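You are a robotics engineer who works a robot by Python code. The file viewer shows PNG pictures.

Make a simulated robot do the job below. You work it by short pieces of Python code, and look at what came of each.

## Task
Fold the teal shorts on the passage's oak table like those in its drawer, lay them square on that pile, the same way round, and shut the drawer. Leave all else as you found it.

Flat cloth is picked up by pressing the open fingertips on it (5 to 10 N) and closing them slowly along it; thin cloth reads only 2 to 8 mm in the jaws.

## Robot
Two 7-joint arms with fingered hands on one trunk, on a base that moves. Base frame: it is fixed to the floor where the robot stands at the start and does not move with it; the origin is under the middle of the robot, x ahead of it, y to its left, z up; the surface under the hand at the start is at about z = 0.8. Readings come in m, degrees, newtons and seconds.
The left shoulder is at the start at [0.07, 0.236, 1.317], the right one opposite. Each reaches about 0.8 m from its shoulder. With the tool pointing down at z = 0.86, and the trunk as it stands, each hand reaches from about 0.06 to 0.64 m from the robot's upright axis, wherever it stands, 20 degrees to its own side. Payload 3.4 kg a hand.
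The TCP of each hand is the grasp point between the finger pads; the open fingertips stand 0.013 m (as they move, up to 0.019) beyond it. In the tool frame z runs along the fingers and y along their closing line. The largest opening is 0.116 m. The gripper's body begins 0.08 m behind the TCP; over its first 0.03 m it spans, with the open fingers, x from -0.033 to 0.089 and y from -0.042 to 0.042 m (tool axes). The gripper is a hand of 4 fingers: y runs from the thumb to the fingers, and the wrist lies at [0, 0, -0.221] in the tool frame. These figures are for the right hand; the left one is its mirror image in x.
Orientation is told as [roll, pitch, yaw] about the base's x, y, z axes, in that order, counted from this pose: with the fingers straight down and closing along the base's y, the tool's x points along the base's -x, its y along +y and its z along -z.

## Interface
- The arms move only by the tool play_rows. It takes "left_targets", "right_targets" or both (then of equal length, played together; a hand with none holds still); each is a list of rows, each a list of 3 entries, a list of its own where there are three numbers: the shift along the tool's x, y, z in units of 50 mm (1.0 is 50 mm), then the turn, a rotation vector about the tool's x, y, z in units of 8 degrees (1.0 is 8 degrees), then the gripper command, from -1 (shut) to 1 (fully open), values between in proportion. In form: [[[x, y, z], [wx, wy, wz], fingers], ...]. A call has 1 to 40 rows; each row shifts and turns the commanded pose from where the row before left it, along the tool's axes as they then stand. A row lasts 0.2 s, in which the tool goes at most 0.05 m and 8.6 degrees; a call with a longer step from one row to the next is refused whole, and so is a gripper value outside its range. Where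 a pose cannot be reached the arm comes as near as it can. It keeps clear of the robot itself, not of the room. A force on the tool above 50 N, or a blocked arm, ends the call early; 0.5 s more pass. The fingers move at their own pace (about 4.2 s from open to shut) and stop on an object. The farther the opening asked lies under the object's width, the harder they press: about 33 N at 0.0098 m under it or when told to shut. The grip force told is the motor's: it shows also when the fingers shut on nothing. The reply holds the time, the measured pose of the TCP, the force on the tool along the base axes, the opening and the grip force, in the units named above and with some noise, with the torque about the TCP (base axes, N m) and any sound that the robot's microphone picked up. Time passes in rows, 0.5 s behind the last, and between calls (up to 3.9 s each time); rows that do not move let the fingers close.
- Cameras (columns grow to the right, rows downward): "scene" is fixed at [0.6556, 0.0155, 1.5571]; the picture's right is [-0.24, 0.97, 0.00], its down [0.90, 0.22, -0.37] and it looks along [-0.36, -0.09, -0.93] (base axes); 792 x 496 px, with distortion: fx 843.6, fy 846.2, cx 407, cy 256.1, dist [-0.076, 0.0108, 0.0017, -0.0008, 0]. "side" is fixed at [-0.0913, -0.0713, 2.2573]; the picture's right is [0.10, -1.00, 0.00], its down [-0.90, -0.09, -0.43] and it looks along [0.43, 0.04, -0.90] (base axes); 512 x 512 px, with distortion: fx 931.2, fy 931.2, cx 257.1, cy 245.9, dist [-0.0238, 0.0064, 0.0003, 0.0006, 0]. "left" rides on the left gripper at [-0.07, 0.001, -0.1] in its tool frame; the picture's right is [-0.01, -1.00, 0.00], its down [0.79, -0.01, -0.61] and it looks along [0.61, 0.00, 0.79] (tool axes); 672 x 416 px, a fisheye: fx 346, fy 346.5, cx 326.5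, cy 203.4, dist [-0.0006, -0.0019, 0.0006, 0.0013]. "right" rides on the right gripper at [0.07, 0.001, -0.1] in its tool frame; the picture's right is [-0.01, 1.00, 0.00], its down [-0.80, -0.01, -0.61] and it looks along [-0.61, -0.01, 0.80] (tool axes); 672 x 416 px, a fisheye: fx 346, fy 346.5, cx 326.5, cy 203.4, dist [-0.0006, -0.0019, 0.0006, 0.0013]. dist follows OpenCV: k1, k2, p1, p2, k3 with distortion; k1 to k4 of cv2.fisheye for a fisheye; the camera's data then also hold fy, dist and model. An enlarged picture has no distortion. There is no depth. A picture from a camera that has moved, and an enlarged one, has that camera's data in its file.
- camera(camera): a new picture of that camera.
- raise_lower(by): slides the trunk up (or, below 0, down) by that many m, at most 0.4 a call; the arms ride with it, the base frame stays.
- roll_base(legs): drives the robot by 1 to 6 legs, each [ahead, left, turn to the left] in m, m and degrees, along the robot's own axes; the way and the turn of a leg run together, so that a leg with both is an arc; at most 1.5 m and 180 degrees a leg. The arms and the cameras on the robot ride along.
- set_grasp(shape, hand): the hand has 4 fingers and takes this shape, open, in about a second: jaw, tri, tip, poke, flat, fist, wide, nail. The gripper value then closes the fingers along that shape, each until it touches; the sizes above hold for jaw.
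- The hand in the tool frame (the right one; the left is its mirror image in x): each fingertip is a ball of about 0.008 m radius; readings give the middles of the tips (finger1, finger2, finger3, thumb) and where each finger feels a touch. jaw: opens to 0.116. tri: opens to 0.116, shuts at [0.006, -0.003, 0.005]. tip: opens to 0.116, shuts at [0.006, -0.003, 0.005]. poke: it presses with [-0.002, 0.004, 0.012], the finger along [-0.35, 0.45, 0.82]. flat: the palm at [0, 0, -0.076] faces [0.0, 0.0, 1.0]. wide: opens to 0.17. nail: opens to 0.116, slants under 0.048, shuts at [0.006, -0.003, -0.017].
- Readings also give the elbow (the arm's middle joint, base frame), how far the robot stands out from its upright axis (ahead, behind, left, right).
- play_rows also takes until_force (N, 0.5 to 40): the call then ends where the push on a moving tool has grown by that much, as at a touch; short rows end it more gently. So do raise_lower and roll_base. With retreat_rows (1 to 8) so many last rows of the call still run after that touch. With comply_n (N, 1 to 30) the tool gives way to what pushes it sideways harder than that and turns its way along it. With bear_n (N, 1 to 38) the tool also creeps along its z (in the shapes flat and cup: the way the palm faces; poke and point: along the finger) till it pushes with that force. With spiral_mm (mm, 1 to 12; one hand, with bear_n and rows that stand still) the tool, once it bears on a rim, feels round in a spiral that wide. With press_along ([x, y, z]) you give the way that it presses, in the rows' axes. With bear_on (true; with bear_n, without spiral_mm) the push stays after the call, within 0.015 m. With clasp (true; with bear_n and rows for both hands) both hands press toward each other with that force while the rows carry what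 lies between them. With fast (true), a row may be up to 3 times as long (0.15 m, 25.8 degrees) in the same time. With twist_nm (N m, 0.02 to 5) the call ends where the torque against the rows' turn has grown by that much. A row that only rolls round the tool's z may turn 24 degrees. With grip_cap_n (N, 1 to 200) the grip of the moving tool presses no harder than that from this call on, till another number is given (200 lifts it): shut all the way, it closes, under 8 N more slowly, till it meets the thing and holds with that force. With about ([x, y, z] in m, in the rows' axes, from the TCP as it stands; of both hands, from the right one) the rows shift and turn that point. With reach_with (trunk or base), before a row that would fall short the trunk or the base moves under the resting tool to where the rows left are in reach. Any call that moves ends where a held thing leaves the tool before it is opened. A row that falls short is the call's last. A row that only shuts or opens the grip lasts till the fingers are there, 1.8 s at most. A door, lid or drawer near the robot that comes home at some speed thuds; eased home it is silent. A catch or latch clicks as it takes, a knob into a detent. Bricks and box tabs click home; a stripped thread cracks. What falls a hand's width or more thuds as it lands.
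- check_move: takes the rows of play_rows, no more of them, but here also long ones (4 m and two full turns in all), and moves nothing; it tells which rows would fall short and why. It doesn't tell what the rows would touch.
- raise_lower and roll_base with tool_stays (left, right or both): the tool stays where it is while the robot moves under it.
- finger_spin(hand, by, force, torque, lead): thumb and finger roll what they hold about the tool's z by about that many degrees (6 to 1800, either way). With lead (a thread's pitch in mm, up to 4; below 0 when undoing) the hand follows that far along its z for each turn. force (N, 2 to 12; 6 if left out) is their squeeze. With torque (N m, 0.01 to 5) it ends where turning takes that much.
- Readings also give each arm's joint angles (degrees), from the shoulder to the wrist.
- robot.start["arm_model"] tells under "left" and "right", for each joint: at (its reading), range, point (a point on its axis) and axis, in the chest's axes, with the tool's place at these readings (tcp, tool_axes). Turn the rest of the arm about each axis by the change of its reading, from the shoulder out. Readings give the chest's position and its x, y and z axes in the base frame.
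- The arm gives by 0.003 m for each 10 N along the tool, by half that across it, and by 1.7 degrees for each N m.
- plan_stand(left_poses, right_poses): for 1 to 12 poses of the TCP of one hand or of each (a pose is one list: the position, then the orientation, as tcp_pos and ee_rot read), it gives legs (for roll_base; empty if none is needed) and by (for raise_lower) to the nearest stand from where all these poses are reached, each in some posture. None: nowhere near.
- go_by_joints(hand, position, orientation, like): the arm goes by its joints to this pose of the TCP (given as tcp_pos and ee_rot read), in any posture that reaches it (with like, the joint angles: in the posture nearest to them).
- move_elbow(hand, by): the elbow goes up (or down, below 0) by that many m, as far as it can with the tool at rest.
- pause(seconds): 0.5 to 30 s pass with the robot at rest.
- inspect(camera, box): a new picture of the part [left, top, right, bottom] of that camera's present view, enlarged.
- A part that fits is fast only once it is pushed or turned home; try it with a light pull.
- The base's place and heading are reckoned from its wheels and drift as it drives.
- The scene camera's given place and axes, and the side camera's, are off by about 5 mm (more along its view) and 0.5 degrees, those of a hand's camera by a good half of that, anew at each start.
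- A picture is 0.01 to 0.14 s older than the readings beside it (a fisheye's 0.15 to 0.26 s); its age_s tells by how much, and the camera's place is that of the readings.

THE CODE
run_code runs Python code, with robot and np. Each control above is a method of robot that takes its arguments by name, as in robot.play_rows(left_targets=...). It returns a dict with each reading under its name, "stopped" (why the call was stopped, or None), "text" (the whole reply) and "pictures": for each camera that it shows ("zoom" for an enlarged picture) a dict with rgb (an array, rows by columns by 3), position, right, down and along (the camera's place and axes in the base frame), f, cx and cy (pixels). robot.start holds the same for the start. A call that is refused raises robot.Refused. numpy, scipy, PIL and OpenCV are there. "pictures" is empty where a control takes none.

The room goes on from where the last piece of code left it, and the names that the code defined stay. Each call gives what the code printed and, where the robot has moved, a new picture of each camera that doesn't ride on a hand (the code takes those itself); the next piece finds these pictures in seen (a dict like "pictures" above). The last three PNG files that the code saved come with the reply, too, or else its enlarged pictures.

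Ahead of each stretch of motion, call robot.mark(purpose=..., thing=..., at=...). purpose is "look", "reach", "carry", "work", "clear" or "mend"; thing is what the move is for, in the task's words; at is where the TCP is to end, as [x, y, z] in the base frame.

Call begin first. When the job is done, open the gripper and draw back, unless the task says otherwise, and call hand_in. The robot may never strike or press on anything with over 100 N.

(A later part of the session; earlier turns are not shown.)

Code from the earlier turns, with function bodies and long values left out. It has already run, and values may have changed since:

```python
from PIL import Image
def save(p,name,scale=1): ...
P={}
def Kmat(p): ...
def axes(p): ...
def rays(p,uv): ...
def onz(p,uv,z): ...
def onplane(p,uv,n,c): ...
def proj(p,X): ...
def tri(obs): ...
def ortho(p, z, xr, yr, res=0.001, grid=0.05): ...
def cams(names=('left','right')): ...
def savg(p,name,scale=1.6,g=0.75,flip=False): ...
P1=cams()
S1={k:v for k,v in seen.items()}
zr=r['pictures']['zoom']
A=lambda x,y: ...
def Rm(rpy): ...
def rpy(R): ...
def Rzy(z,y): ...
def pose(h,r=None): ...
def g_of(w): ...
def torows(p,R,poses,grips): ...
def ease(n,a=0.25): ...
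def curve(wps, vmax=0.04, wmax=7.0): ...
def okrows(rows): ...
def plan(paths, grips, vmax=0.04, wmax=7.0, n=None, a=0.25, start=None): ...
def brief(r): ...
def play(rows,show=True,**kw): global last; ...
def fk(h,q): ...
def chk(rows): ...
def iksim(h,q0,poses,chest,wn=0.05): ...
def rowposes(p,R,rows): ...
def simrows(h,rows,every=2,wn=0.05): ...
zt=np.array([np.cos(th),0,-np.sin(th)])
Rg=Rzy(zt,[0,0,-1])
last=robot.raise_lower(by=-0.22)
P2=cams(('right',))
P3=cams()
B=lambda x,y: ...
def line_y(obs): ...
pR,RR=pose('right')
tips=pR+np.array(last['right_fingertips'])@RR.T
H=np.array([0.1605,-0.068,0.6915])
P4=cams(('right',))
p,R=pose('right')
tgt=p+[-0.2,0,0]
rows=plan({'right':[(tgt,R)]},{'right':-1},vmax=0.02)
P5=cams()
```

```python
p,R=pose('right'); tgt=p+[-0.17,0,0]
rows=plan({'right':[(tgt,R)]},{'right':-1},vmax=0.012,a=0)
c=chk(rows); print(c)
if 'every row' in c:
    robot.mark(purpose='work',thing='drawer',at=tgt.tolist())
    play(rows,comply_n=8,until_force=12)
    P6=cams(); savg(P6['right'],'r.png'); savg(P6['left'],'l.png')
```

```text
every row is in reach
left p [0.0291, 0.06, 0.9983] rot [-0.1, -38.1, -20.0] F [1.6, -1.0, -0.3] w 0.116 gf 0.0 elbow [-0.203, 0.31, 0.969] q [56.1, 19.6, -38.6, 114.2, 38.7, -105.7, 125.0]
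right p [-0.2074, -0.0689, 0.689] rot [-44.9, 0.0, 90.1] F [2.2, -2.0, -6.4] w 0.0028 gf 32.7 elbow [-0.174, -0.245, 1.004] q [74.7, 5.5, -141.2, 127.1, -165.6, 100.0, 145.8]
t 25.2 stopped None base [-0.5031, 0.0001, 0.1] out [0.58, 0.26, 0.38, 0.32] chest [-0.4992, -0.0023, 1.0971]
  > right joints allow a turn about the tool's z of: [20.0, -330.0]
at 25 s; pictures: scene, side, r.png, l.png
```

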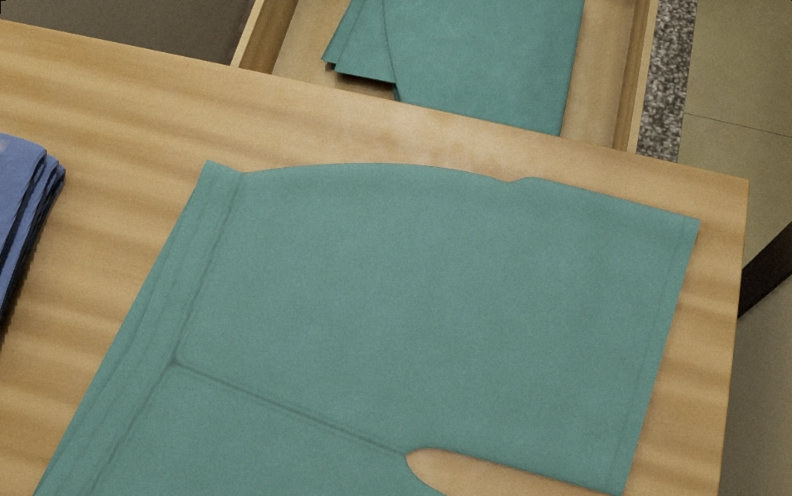

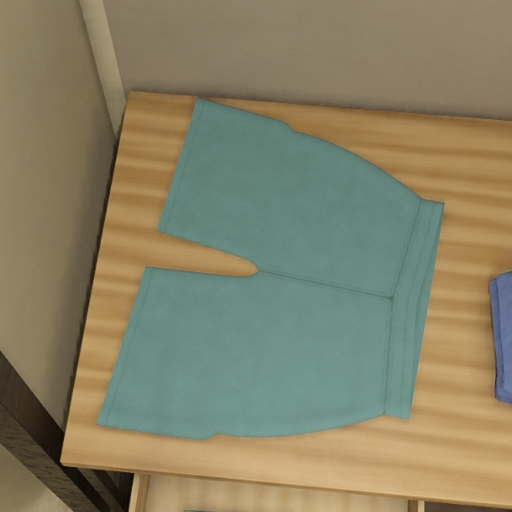

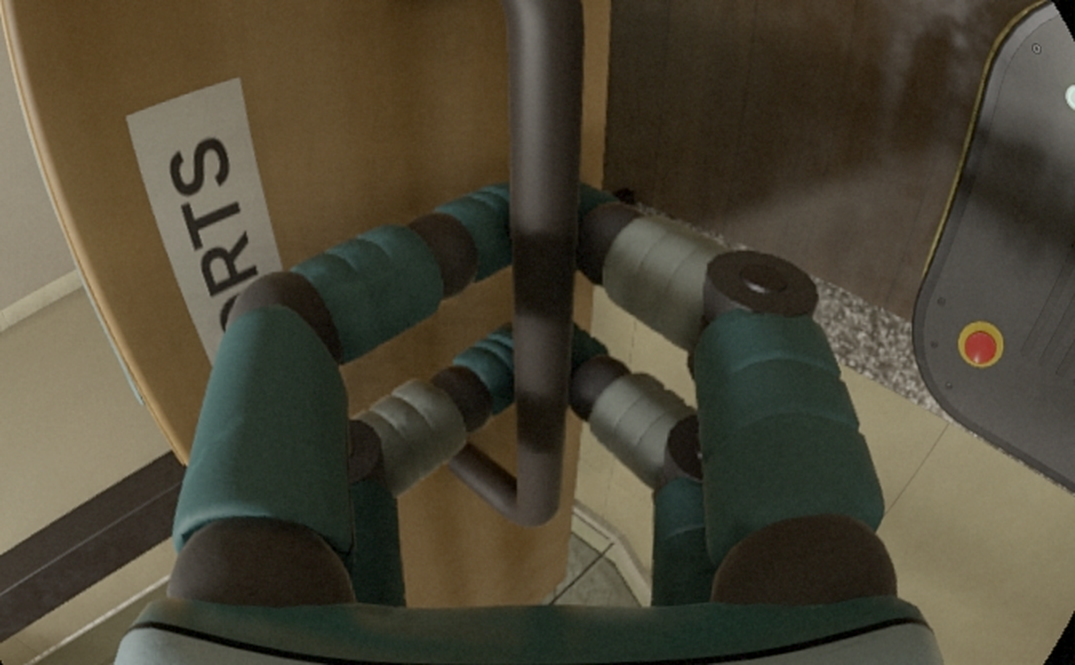

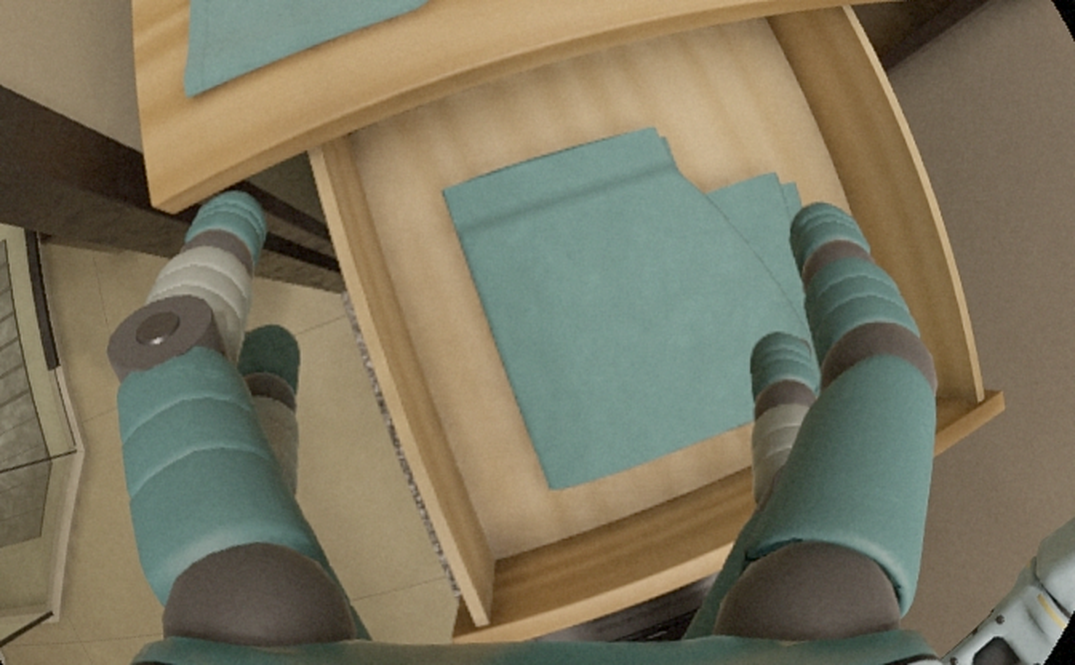

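```python
S6=dict(seen)
r=robot.inspect(camera='left',box=[260,60,530,330]); zl=r['pictures']['zoom']; savg(zl,'a.png',1.6,1.0)
print({k:v for k,v in zl.items() if k!='rgb'})
r=robot.inspect(camera='scene',box=[300,0,480,113]); zc=r['pictures']['zoom']; savg(zc,'b.png',1.5,0.8)
print({k:v for k,v in zc.items() if k!='rgb'})
r=robot.inspect(camera='scene',box=[450,0,670,140]); zc2=r['pictures']['zoom']; savg(zc2,'c.png',1.5,0.8)
print({k:v for k,v in zc2.items() if k!='rgb'})
```

```text
{'position': array([0.0234, 0.0608, 1.1191]), 'right': array([-0.3355, -0.942 ,  0.0065]), 'down': array([-0.942 ,  0.3354, -0.0121]), 'along': array([ 0.0092, -0.0101, -0.9999]), 'f': 713.2, 'cx': 154.1, 'cy': 359.6, 'age_s': 0.164}
{'position': array([0.6556, 0.0155, 1.5571]), 'right': array([-0.2406,  0.9706,  0.    ]), 'down': array([ 0.9033,  0.2239, -0.366 ]), 'along': array([-0.3552, -0.088 , -0.9306]), 'f': 3663.6, 'cx': 470.1, 'cy': 1119.6, 'age_s': 0.089}
{'position': array([0.6556, 0.0155, 1.5571]), 'right': array([-0.2406,  0.9706,  0.    ]), 'down': array([ 0.9033,  0.2239, -0.366 ]), 'along': array([-0.3552, -0.088 , -0.9306]), 'f': 2924.5, 'cx': -142.4, 'cy': 900.4, 'age_s': 0.089}
at 25 s; pictures: a.png, b.png, c.png
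```

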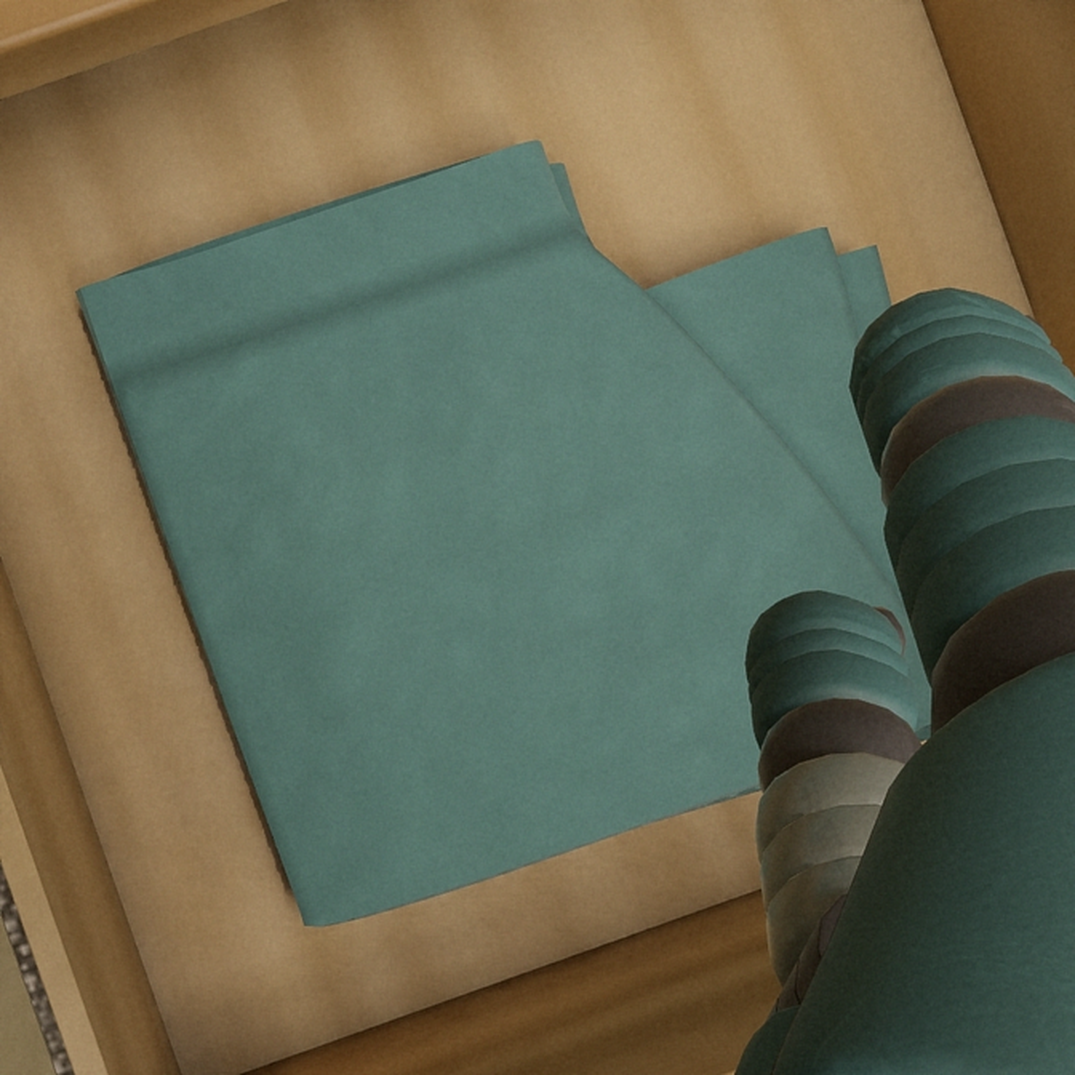

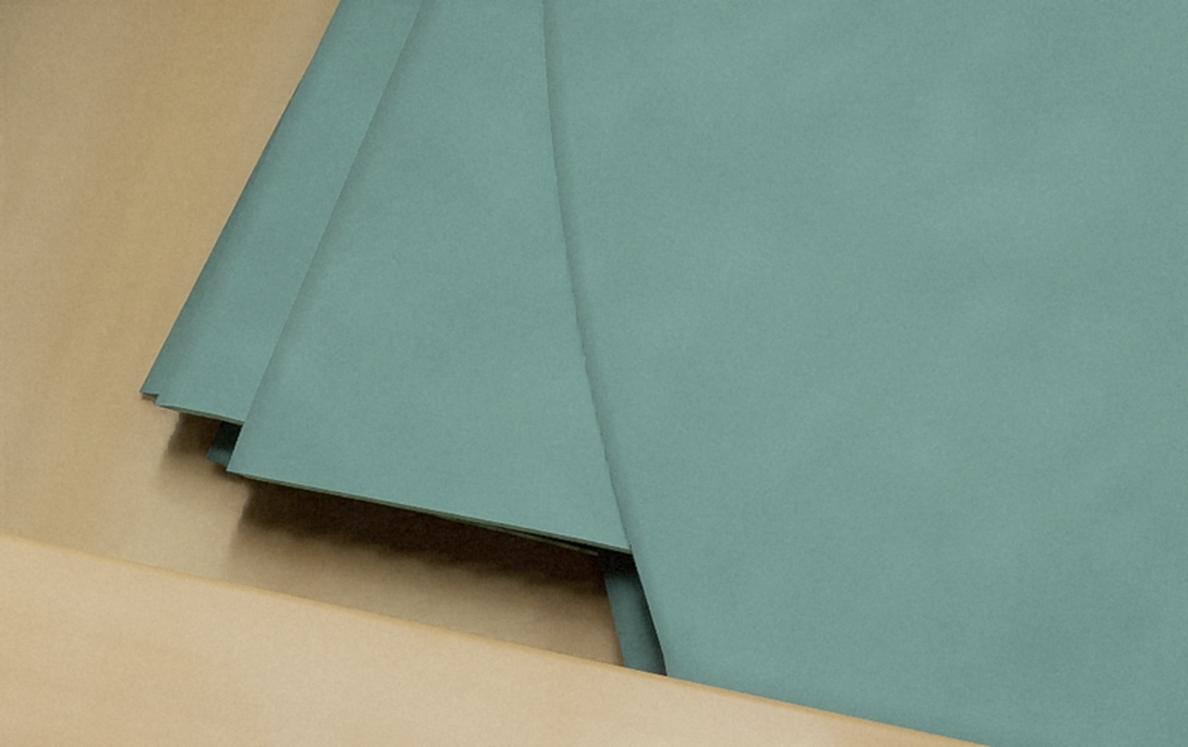

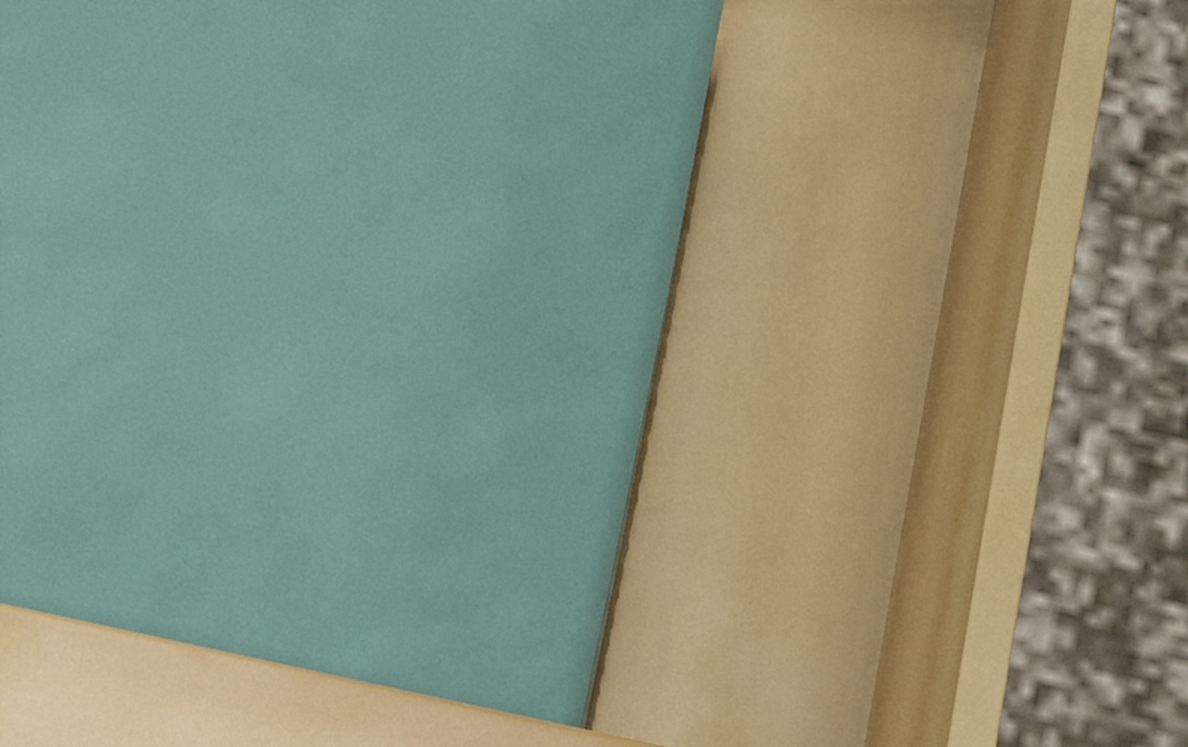

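```python
print('hem corner top pair',tri([(zl,B(828,228)),(zc,A(228,470))]))
print('hem corner lower pair',tri([(zl,B(876,246)),(zc,A(156,403))]))
def shifted(p,d): q=dict(p); q['position']=np.array(p['position'])+d; return q
L5=shifted(P5['left'],np.array([-0.1692,0,0]))
print('near-left corner',tri([(P6['left'],B(553,489)),(L5,B(484,296))]))
print('floor corner',tri([(P6['left'],B(495,560)),(L5,B(427,388))]))
print('front top L',tri([(P6['left'],B(454,637)),(L5,B(368,444))]),'R',tri([(P6['left'],B(1004,407)),(L5,B(961,222))]))
for z in (0.655,0.665,0.675):
    print(z); print(onz(zl,[B(77,290),B(540,141),B(594,247),B(648,290),B(828,228),B(305,924)],z)); print(onz(L5,[B(484,296),B(770,210),B(776,190)],z))
Image.fromarray(np.hstack([ortho(P6['left'],0.665,(-0.2,0.25),(-0.35,0.2),0.001),ortho(L5,0.665,(-0.2,0.25),(-0.35,0.2),0.001)])).save('a.png')
r=robot.inspect(camera='side',box=[80,80,460,460]); zf=r['pictures']['zoom']
Image.fromarray(ortho(zf,0.808,(0.2,0.95),(-0.4,0.3),0.0007)).save('b.png')
r=robot.inspect(camera='scene',box=[30,140,330,496]); zw=r['pictures']['zoom']; savg(zw,'c.png',1.5,1)
```

```text
hem corner top pair (array([ 0.0833, -0.2223,  0.6445]), [0.0001, 0.0001])
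hem corner lower pair (array([ 0.0697, -0.2411,  0.6411]), [0.0002, 0.0002])
near-left corner (array([-0.1083,  0.0777,  0.6722]), [0.0002, 0.0002])
floor corner (array([-0.1642,  0.1516,  0.6439]), [0.0006, 0.0006])
front top L (array([-0.1853,  0.1909,  0.7299]), [0.0011, 0.0011]) R (array([-0.1839, -0.3196,  0.7654]), [0.0005, 0.0005])
0.655
[[ 0.1606  0.0822  0.655 ]
 [ 0.155  -0.1166  0.655 ]
 [ 0.1067 -0.1228  0.655 ]
 [ 0.0827 -0.1376  0.655 ]
 [ 0.082  -0.2159  0.655 ]
 [-0.1133  0.0813  0.655 ]]
[[-0.1069  0.0782  0.655 ]
 [-0.1175 -0.1939  0.655 ]
 [-0.1016 -0.208   0.655 ]]
0.665
[[ 0.1576  0.0818  0.665 ]
 [ 0.1522 -0.1128  0.665 ]
 [ 0.1049 -0.1188  0.665 ]
 [ 0.0814 -0.1334  0.665 ]
 [ 0.0807 -0.21    0.665 ]
 [-0.1103  0.0808  0.665 ]]
[[-0.1077  0.0778  0.665 ]
 [-0.1181 -0.1884  0.665 ]
 [-0.1026 -0.2022  0.665 ]]
0.675
[[ 0.1547  0.0813  0.675 ]
 [ 0.1494 -0.109   0.675 ]
 [ 0.1031 -0.1148  0.675 ]
 [ 0.0801 -0.1291  0.675 ]
 [ 0.0795 -0.204   0.675 ]
 [-0.1074  0.0804  0.675 ]]
[[-0.1086  0.0774  0.675 ]
 [-0.1187 -0.1829  0.675 ]
 [-0.1035 -0.1964  0.675 ]]
at 25 s; pictures: a.png, b.png, c.png
```

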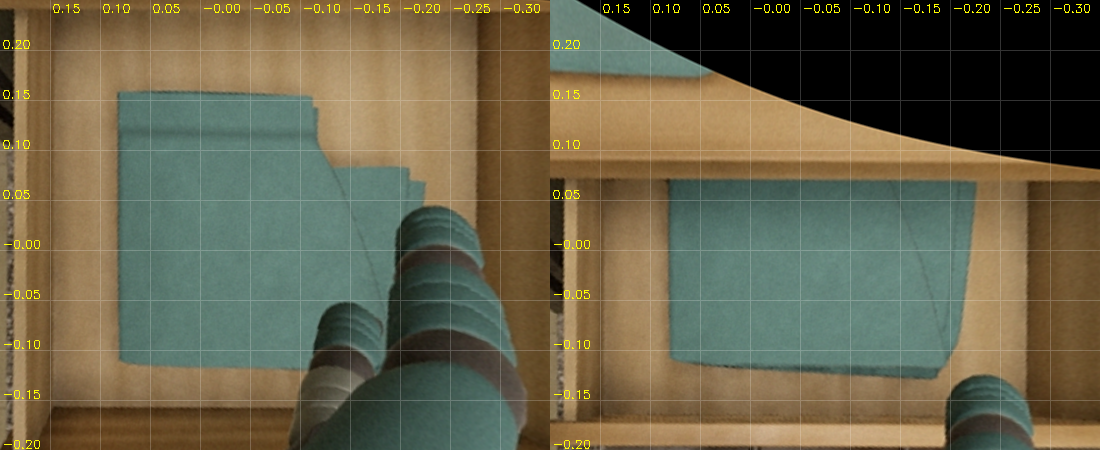

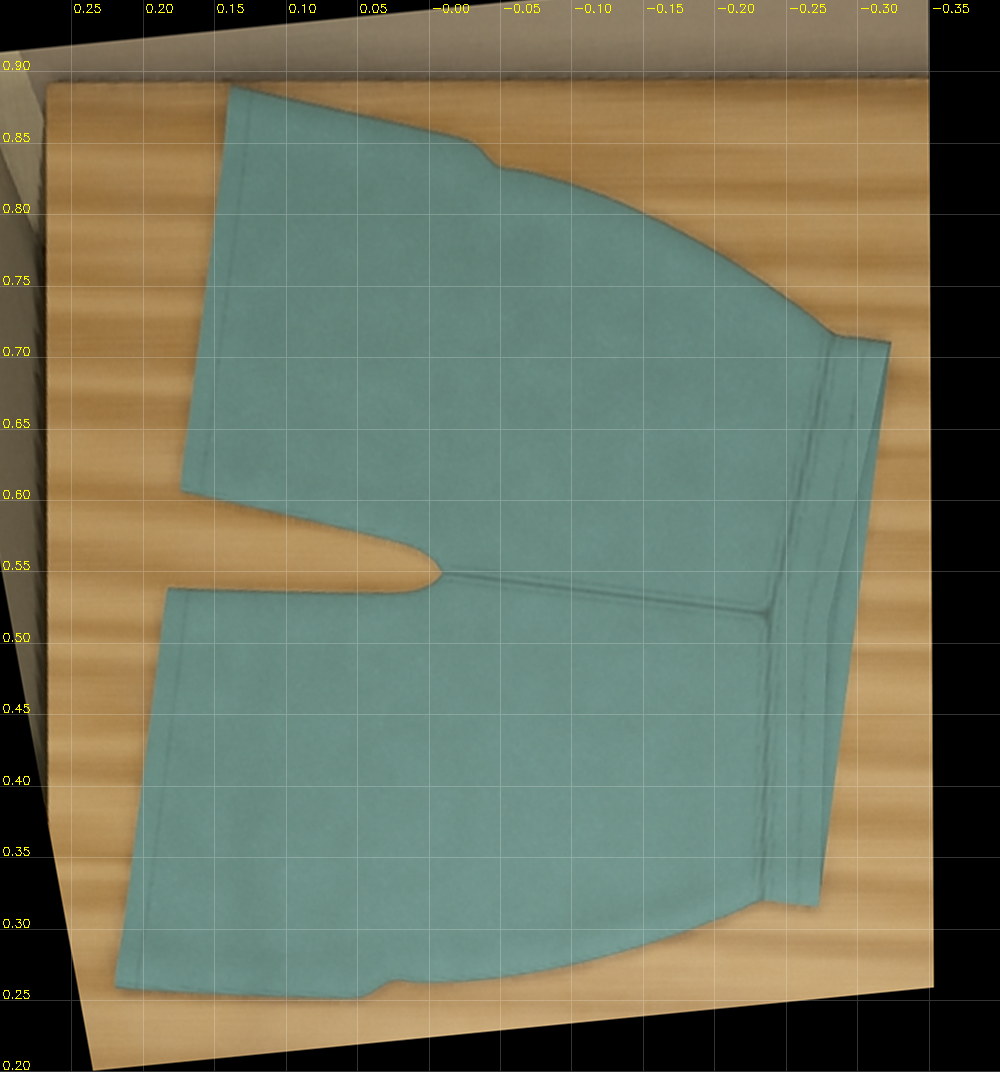

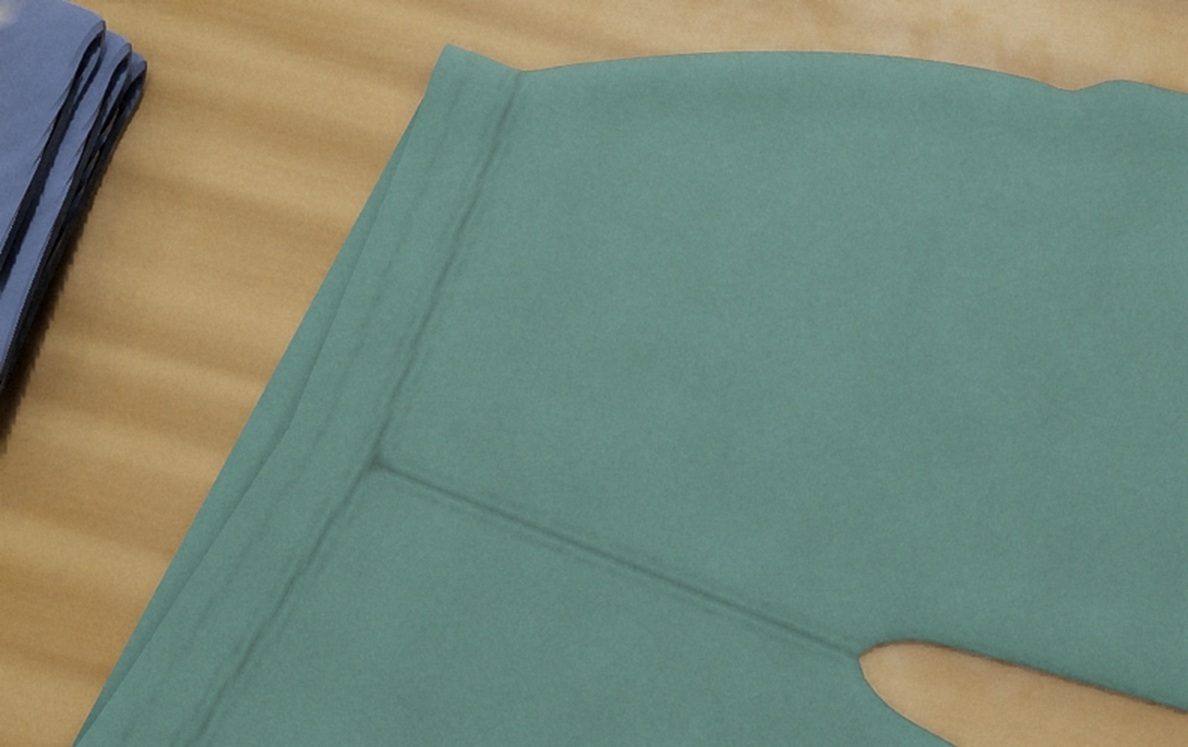

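```python
print('red button',tri([(P1['left'],B(568,217)),(P3['left'],B(563,562)),(P6['right'],B(980,345)),(S1['scene'],(581,38))]))
zb=tri([(P1['left'],B(568,217)),(P3['left'],B(563,562)),(P6['right'],B(980,345))])[0]; print(zb)
print('lamp',tri([(P1['left'],B(712,224)),(P3['left'],B(697,512))]))
for z in (zb[2]-0.02,zb[2]-0.01): print(onz(P1['left'],[B(570,318),B(686,320),B(635,172),B(512,260),B(757,240)],z)-[-0.503,0,0])
for x in (-0.06,-0.04,-0.02): print(onplane(P['scene'],[(437,0),(433,105),(603,0),(559,135)],[1,0,0],x), onplane(P1['left'],[B(572,330),B(600,640),B(686,322),B(745,510)],[1,0,0],x-0.503))
savg(P1['left'],'a.png',2.4,0.6)
Image.open('a.png').crop((700,150,1300,998)).save('a.png')
r=robot.plan_stand(left_poses=[[[0.86,0.11,0.818],[0,-15,-7]]],right_poses=[[[0.69,-0.30,0.818],[0,0,-7]]]); print(r)
```

```text
red button (array([-0.3659,  0.1166,  0.2365]), [0.0034, 0.0055, 0.0061, 0.0143])
[-0.366   0.1203  0.242 ]
lamp (array([-0.3555, -0.1159,  0.2672]), [0.0006, 0.0006])
[[-0.0809  0.1013  0.222 ]
 [-0.0821 -0.1236  0.222 ]
 [ 0.2116  0.0134  0.222 ]
 [ 0.0424  0.2094  0.222 ]
 [ 0.0982 -0.2269  0.222 ]]
[[-0.0735  0.1025  0.232 ]
 [-0.0747 -0.1197  0.232 ]
 [ 0.2155  0.0156  0.232 ]
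 [ 0.0484  0.2092  0.232 ]
 [ 0.1034 -0.2218  0.232 ]]
[[-0.06   -0.1204  0.641 ]
 [-0.06   -0.1184  0.3769]
 [-0.06    0.0901  0.7071]
 [-0.06    0.0906  0.3689]] [[-0.563   0.1034  0.2852]
 [-0.563   0.1048  0.8325]
 [-0.563  -0.1106  0.2579]
 [-0.563  -0.1042  0.668 ]]
[[-0.04   -0.1166  0.6666]
 [-0.04   -0.1146  0.4099]
 [-0.04    0.088   0.7308]
 [-0.04    0.0885  0.4021]] [[-0.543   0.1065  0.3109]
 [-0.543   0.1079  0.8397]
 [-0.543  -0.1003  0.2845]
 [-0.543  -0.094   0.6808]]
[[-0.02   -0.1128  0.6922]
 [-0.02   -0.1109  0.4429]
 [-0.02    0.0859  0.7546]
 [-0.02    0.0864  0.4354]] [[-0.523   0.1096  0.3366]
 [-0.523   0.111   0.847 ]
 [-0.523  -0.0899  0.3112]
 [-0.523  -0.0839  0.6936]]
Traceback (most recent call last):
  File "code18", line 9, in <module>
    r=robot.plan_stand(left_poses=[[[0.86,0.11,0.818],[0,-15,-7]]],right_poses=[[[0.69,-0.30,0.818],[0,0,-7]]]); print(r)
Refused: a pose must be a list of 6 entries
at 25 s; pictures: a.png
```

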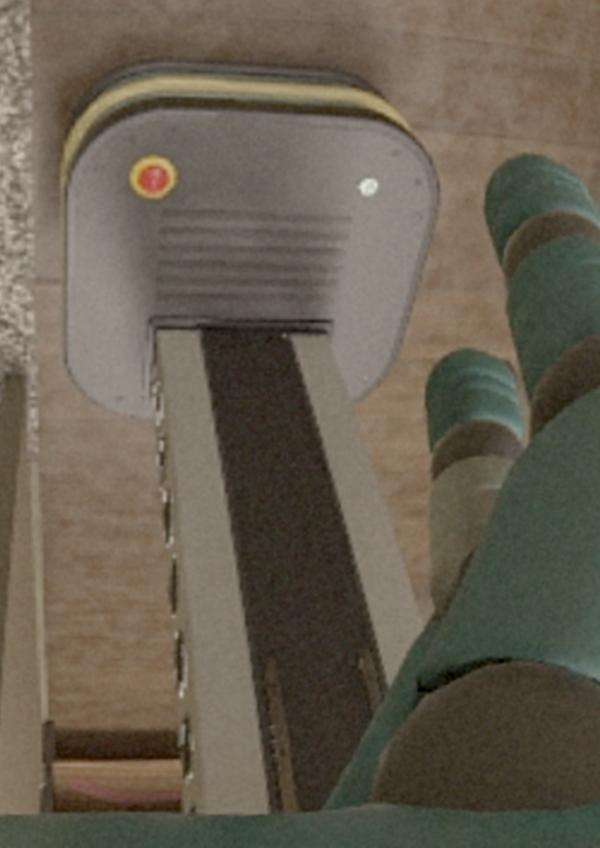

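```python
p,R=pose('right'); tgt=np.array([0.140,p[1],p[2]])
robot.mark(purpose='work',thing='drawer',at=[0.167,p[1],p[2]])
rows=plan({'right':[(tgt,R)]},{'right':-1},vmax=0.03)
print(chk(rows))
play(rows,comply_n=8)
if not last['stopped']:
    p,R=pose('right')
    rows=plan({'right':[(np.array([0.175,p[1],p[2]]),R)]},{'right':-1},vmax=0.004,a=0)
    play(rows,until_force=10)
P7=cams(); savg(P7['right'],'r.png'); savg(P7['left'],'l.png')
```

```text
every row is in reach
left p [0.0293, 0.0605, 0.9983] rot [-0.1, -38.1, -19.9] F [2.1, -1.4, -0.5] w 0.116 gf 0.0 elbow [-0.203, 0.31, 0.969] q [56.1, 19.6, -38.6, 114.4, 38.8, -105.9, 125.1]
right p [0.1394, -0.0683, 0.6891] rot [-44.9, 0.1, 90.1] F [-4.3, -0.2, -6.6] w 0.0032 gf 33.1 elbow [-0.164, -0.256, 1.041] q [81.9, 8.7, -128.9, 68.2, -145.2, 43.2, 105.4]
t 28.5 stopped None base [-0.5031, 0.0001, 0.1] out [0.66, 0.26, 0.38, 0.33] chest [-0.4981, -0.0018, 1.0971]
  > right_touch: [[0.019, 0.0095, -0.0115], [-0.0188, 0.0103, -0.0115], -, -]
  > right joints allow a turn about the tool's z of: [90.0, -290.0]
left p [0.0287, 0.0602, 0.9985] rot [-0.1, -38.1, -20.0] F [1.8, -1.5, -0.1] w 0.116 gf 0.1 elbow [-0.203, 0.31, 0.969] q [56.1, 19.6, -38.6, 114.4, 38.8, -105.8, 125.0]
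right p [0.1739, -0.0681, 0.6891] rot [-44.9, 0.1, 90.1] F [-8.4, -1.0, -6.8] w 0.0032 gf 32.7 elbow [-0.167, -0.235, 1.027] q [79.0, 4.3, -127.8, 54.6, -138.3, 37.2, 96.3]
t 30.8 stopped None base [-0.5032, 0.0001, 0.1] out [0.69, 0.26, 0.38, 0.31] chest [-0.4989, -0.0021, 1.0971]
  > right_touch: [[0.0192, 0.0097, -0.0125], [-0.0193, 0.0106, -0.0118], -, -]
  > right joints allow a turn about the tool's z of: [100.0, -280.0]
  > heard: thud
at 31 s; pictures: scene, side, r.png, l.png
```

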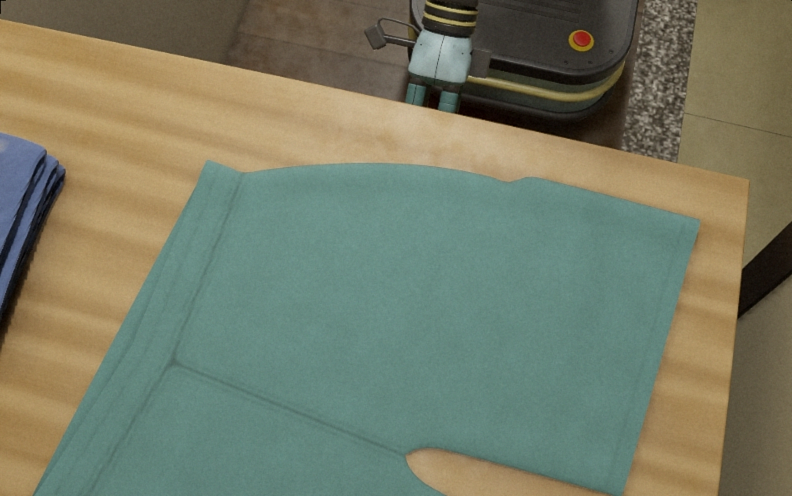

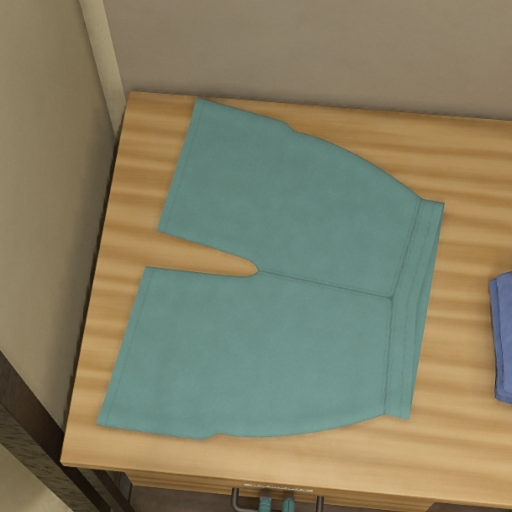

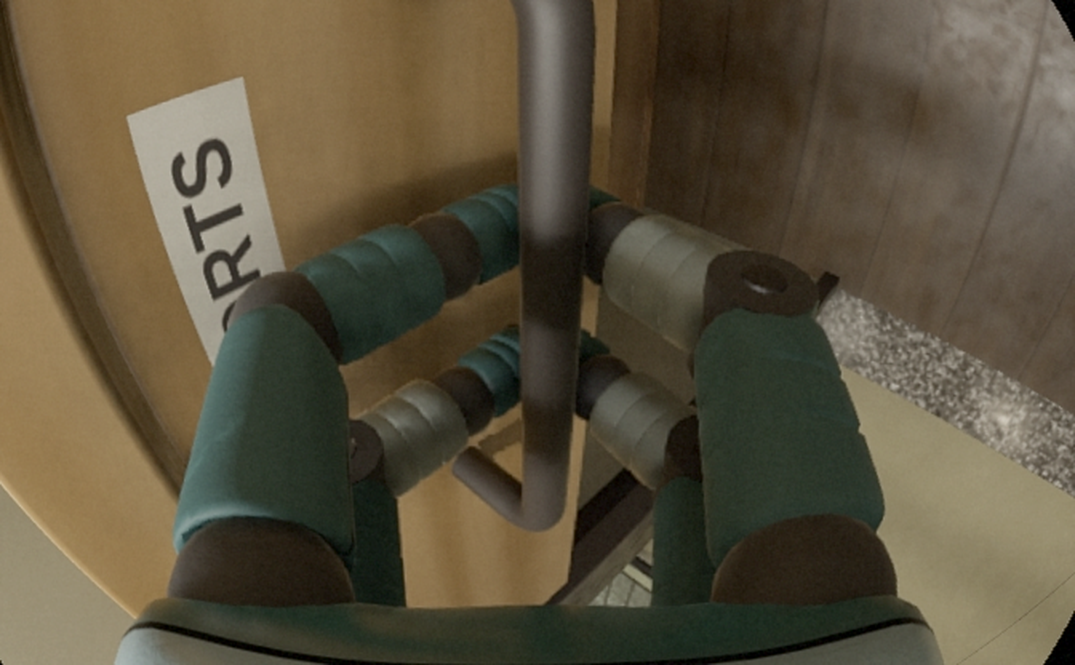

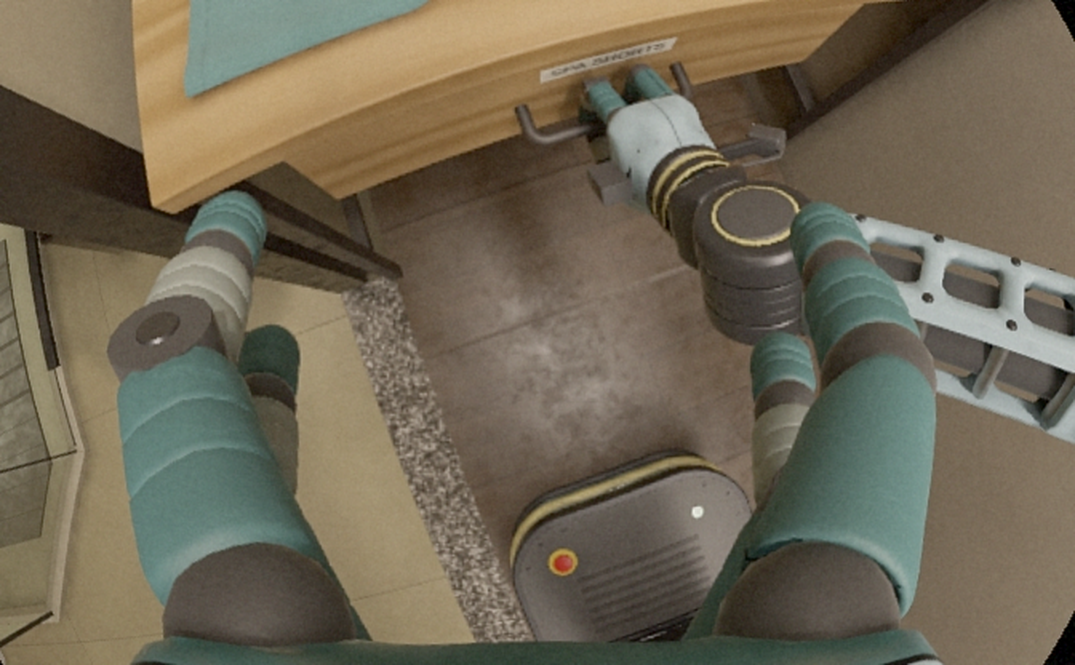

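```python
def Rt(tau,psi,flip=False):
    # fingers slanted by tau toward azimuth psi; closing across that
    t,ps=np.radians(tau),np.radians(psi); n=np.array([np.cos(ps),np.sin(ps),0]); a=np.array([-np.sin(ps),np.cos(ps),0])
    return Rzy(np.sin(t)*n-np.cos(t)*np.array([0,0,1.]),-a if flip else a)
p,R=pose('right'); q1=np.array([0.163,p[1],0.692])
us=[0,0.1,0.35,0.65,0.9,1]
ra=torows(p,R,[(p+(q1-p)*u,R) for u in us],[g_of(0.032)]*6)
st={'right':(q1,R),'left':pose('left')}
rb=plan({'right':[(q1-0.05*zt,Rg),(np.array([0.03,-0.17,0.86]),Rt(40,0,True))],'left':[(np.array([0.10,0.18,0.86]),Rt(40,0))]},{'right':g_of(0.04),'left':g_of(0.05)},start=st)
rows={'right_targets':ra+rb['right_targets'],'left_targets':[[[0,0,0],[0,0,0],g_of(0.05)]]*6+rb['left_targets']}
print(len(rows['right_targets']),chk(rows))
o=simrows('right',rows['right_targets'],3); o=simrows('left',rows['left_targets'],3)
```

```text
23 every row is in reach
0 [  76.    5. -123.   53. -139.   38.   93.] 0.0 [-0.169 -0.237  1.018]
3 [  74.    8. -117.   56. -145.   41.   91.] 0.0 [-0.172 -0.25   1.01 ]
6 [  74.   12. -114.   63. -148.   45.   91.] 0.0 [-0.172 -0.267  1.014]
9 [  82.   20. -114.   86. -148.   56.   87.] 0.0 [-0.171 -0.309  1.048]
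12 [  90.   27. -116.  101. -144.   61.   68.] 0.0 [-0.177 -0.34   1.086]
15 [  96.   35. -116.  112. -139.   64.   45.] 0.0 [-0.193 -0.372  1.112]
18 [ 100.   43. -115.  119. -136.   65.   19.] 0.0 [-0.216 -0.405  1.123]
21 [  98.   50. -112.  121. -135.   65.   -2.] 0.0 [-0.237 -0.431  1.116]
22 [  97.   51. -111.  121. -136.   65.   -6.] 0.0 [-0.241 -0.434  1.111]
0 [  57.   21.  -40.  114.   41. -104.  126.] 0.0 [-0.2    0.316  0.975]
3 [  61.   25.  -45.  114.   45. -101.  130.] 0.0 [-0.198  0.332  0.992]
6 [ 64.  28. -48. 114.  48. -98. 132.] 0.0 [-0.198  0.345  1.005]
9 [ 63.  32. -51. 114.  47. -94. 135.] 0.0 [-0.208  0.362  1.003]
12 [ 59.  36. -52. 113.  43. -90. 136.] 0.0 [-0.221  0.376  0.992]
15 [ 54.  37. -51. 111.  38. -87. 136.] 0.0 [-0.234  0.382  0.977]
18 [ 49.  37. -48. 108.  33. -84. 136.] 0.0 [-0.247  0.383  0.959]
21 [ 44.  36. -44. 105.  28. -82. 134.] 0.0 [-0.256  0.378  0.942]
22 [ 42.  35. -43. 104.  27. -82. 134.] 0.0 [-0.258  0.375  0.938]
at 31 s; pictures: scene, side
```

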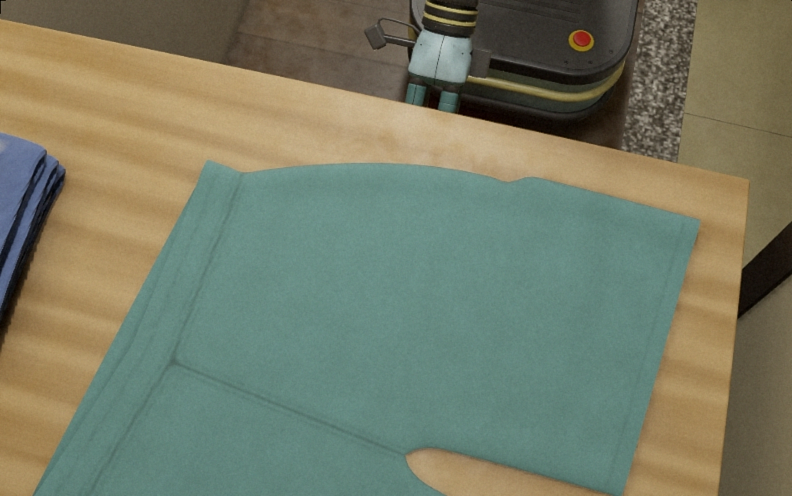

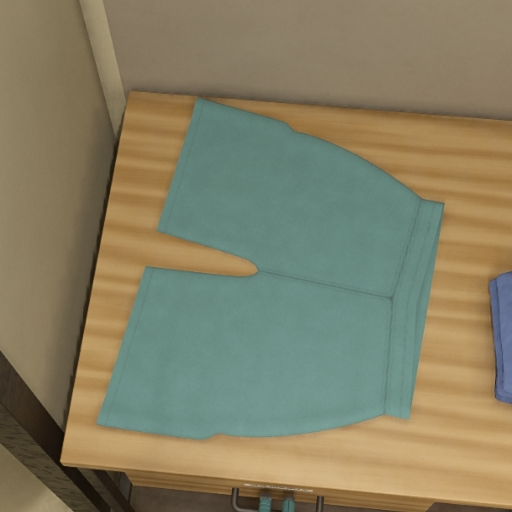

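```python
robot.mark(purpose='reach',thing='far leg of the teal shorts',at=[0.865,0.097,0.815])
last=robot.set_grasp(shape='tip',hand='left'); print(last['left_fingertips'],last['left_width'],last['left_shape'])
P8=cams(('left',)); savg(P8['left'],'l.png')
```

```text
[[-0.0189, 0.0659, 0.005], [0.0186, 0.066, 0.0049], [0.0191, -0.0664, 0.0048], [-0.0188, -0.0667, 0.0053]] 0.116 tip
at 32 s; pictures: scene, side, l.png
```

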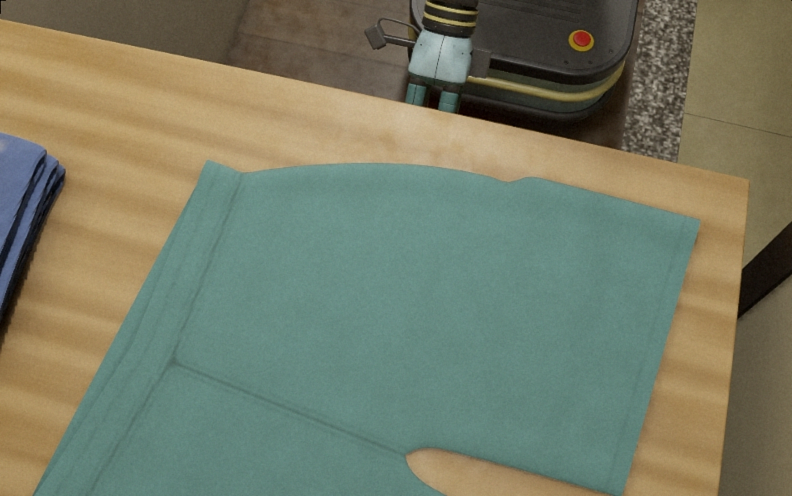

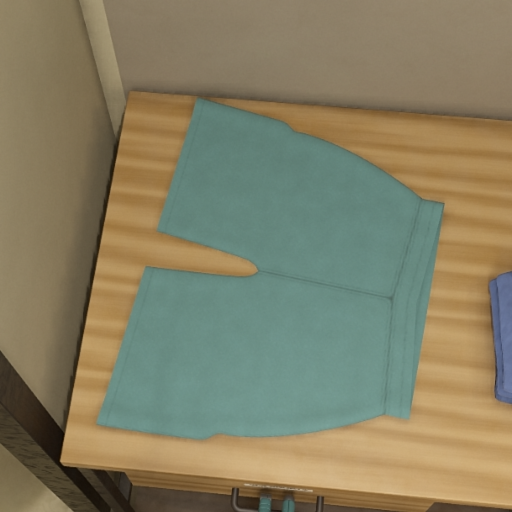

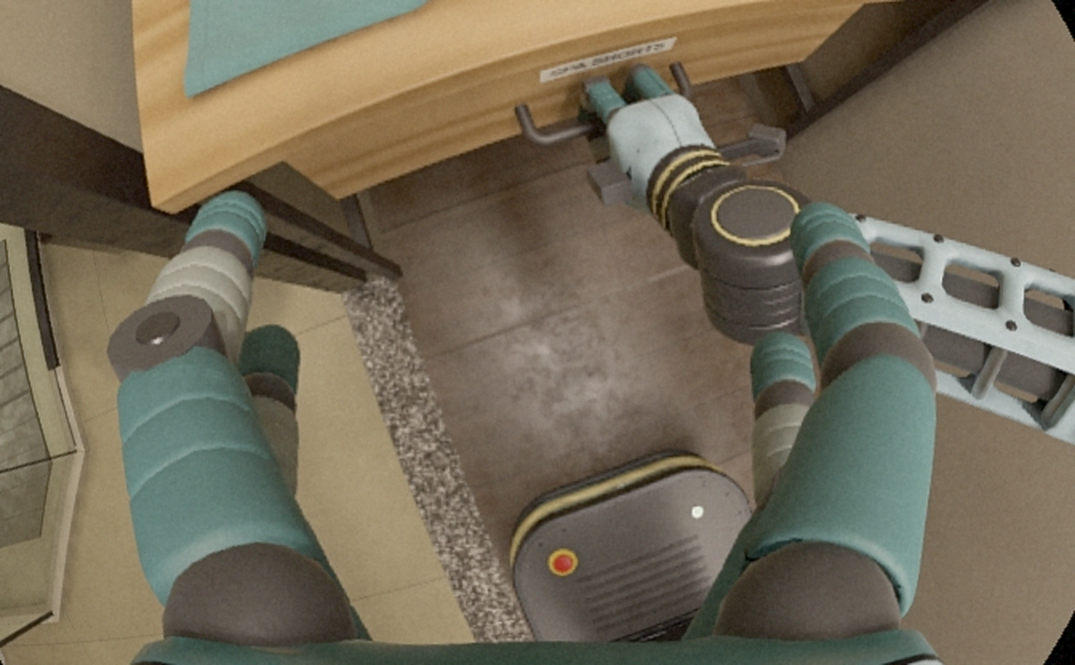

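```python
robot.mark(purpose='clear',thing='drawer handle',at=[0.03,-0.17,0.86])
play(rows); print(last['left_fingertips'],last['right_fingertips'])
P8=cams(); savg(P8['left'],'l.png'); savg(P8['right'],'r.png')
```

```text
left p [0.1, 0.18, 0.8607] rot [0.3, -39.9, -0.1] F [1.6, -2.0, 0.0] w 0.0498 gf 0.1 elbow [-0.263, 0.362, 0.924] q [39.2, 31.4, -37.9, 104.8, 23.8, -84.2, 129.9]
right p [0.0295, -0.171, 0.8636] rot [0.0, 40.1, 179.9] F [-0.9, -0.3, -0.6] w 0.0388 gf 0.1 elbow [-0.237, -0.422, 1.157] q [111.5, 47.1, -125.7, 122.2, -132.6, 59.4, 1.9]
t 38.7 stopped None base [-0.5031, 0.0001, 0.1] out [0.63, 0.26, 0.44, 0.49] chest [-0.5002, -0.0023, 1.0977]
  > left joints allow a turn about the tool's z of: [350.0, -80.0]
  > right joints allow a turn about the tool's z of: [190.0, -190.0]
[[-0.019, 0.033, 0.0042], [0.0188, 0.0333, 0.0044], [0.0188, -0.0328, 0.0033], [-0.0191, -0.0328, 0.0036]] [[0.0191, 0.0274, 0.0052], [-0.0186, 0.0273, 0.0052], [-0.0191, -0.0278, 0.0055], [0.0195, -0.0279, 0.005]]
at 39 s; pictures: scene, side, l.png, r.png
```

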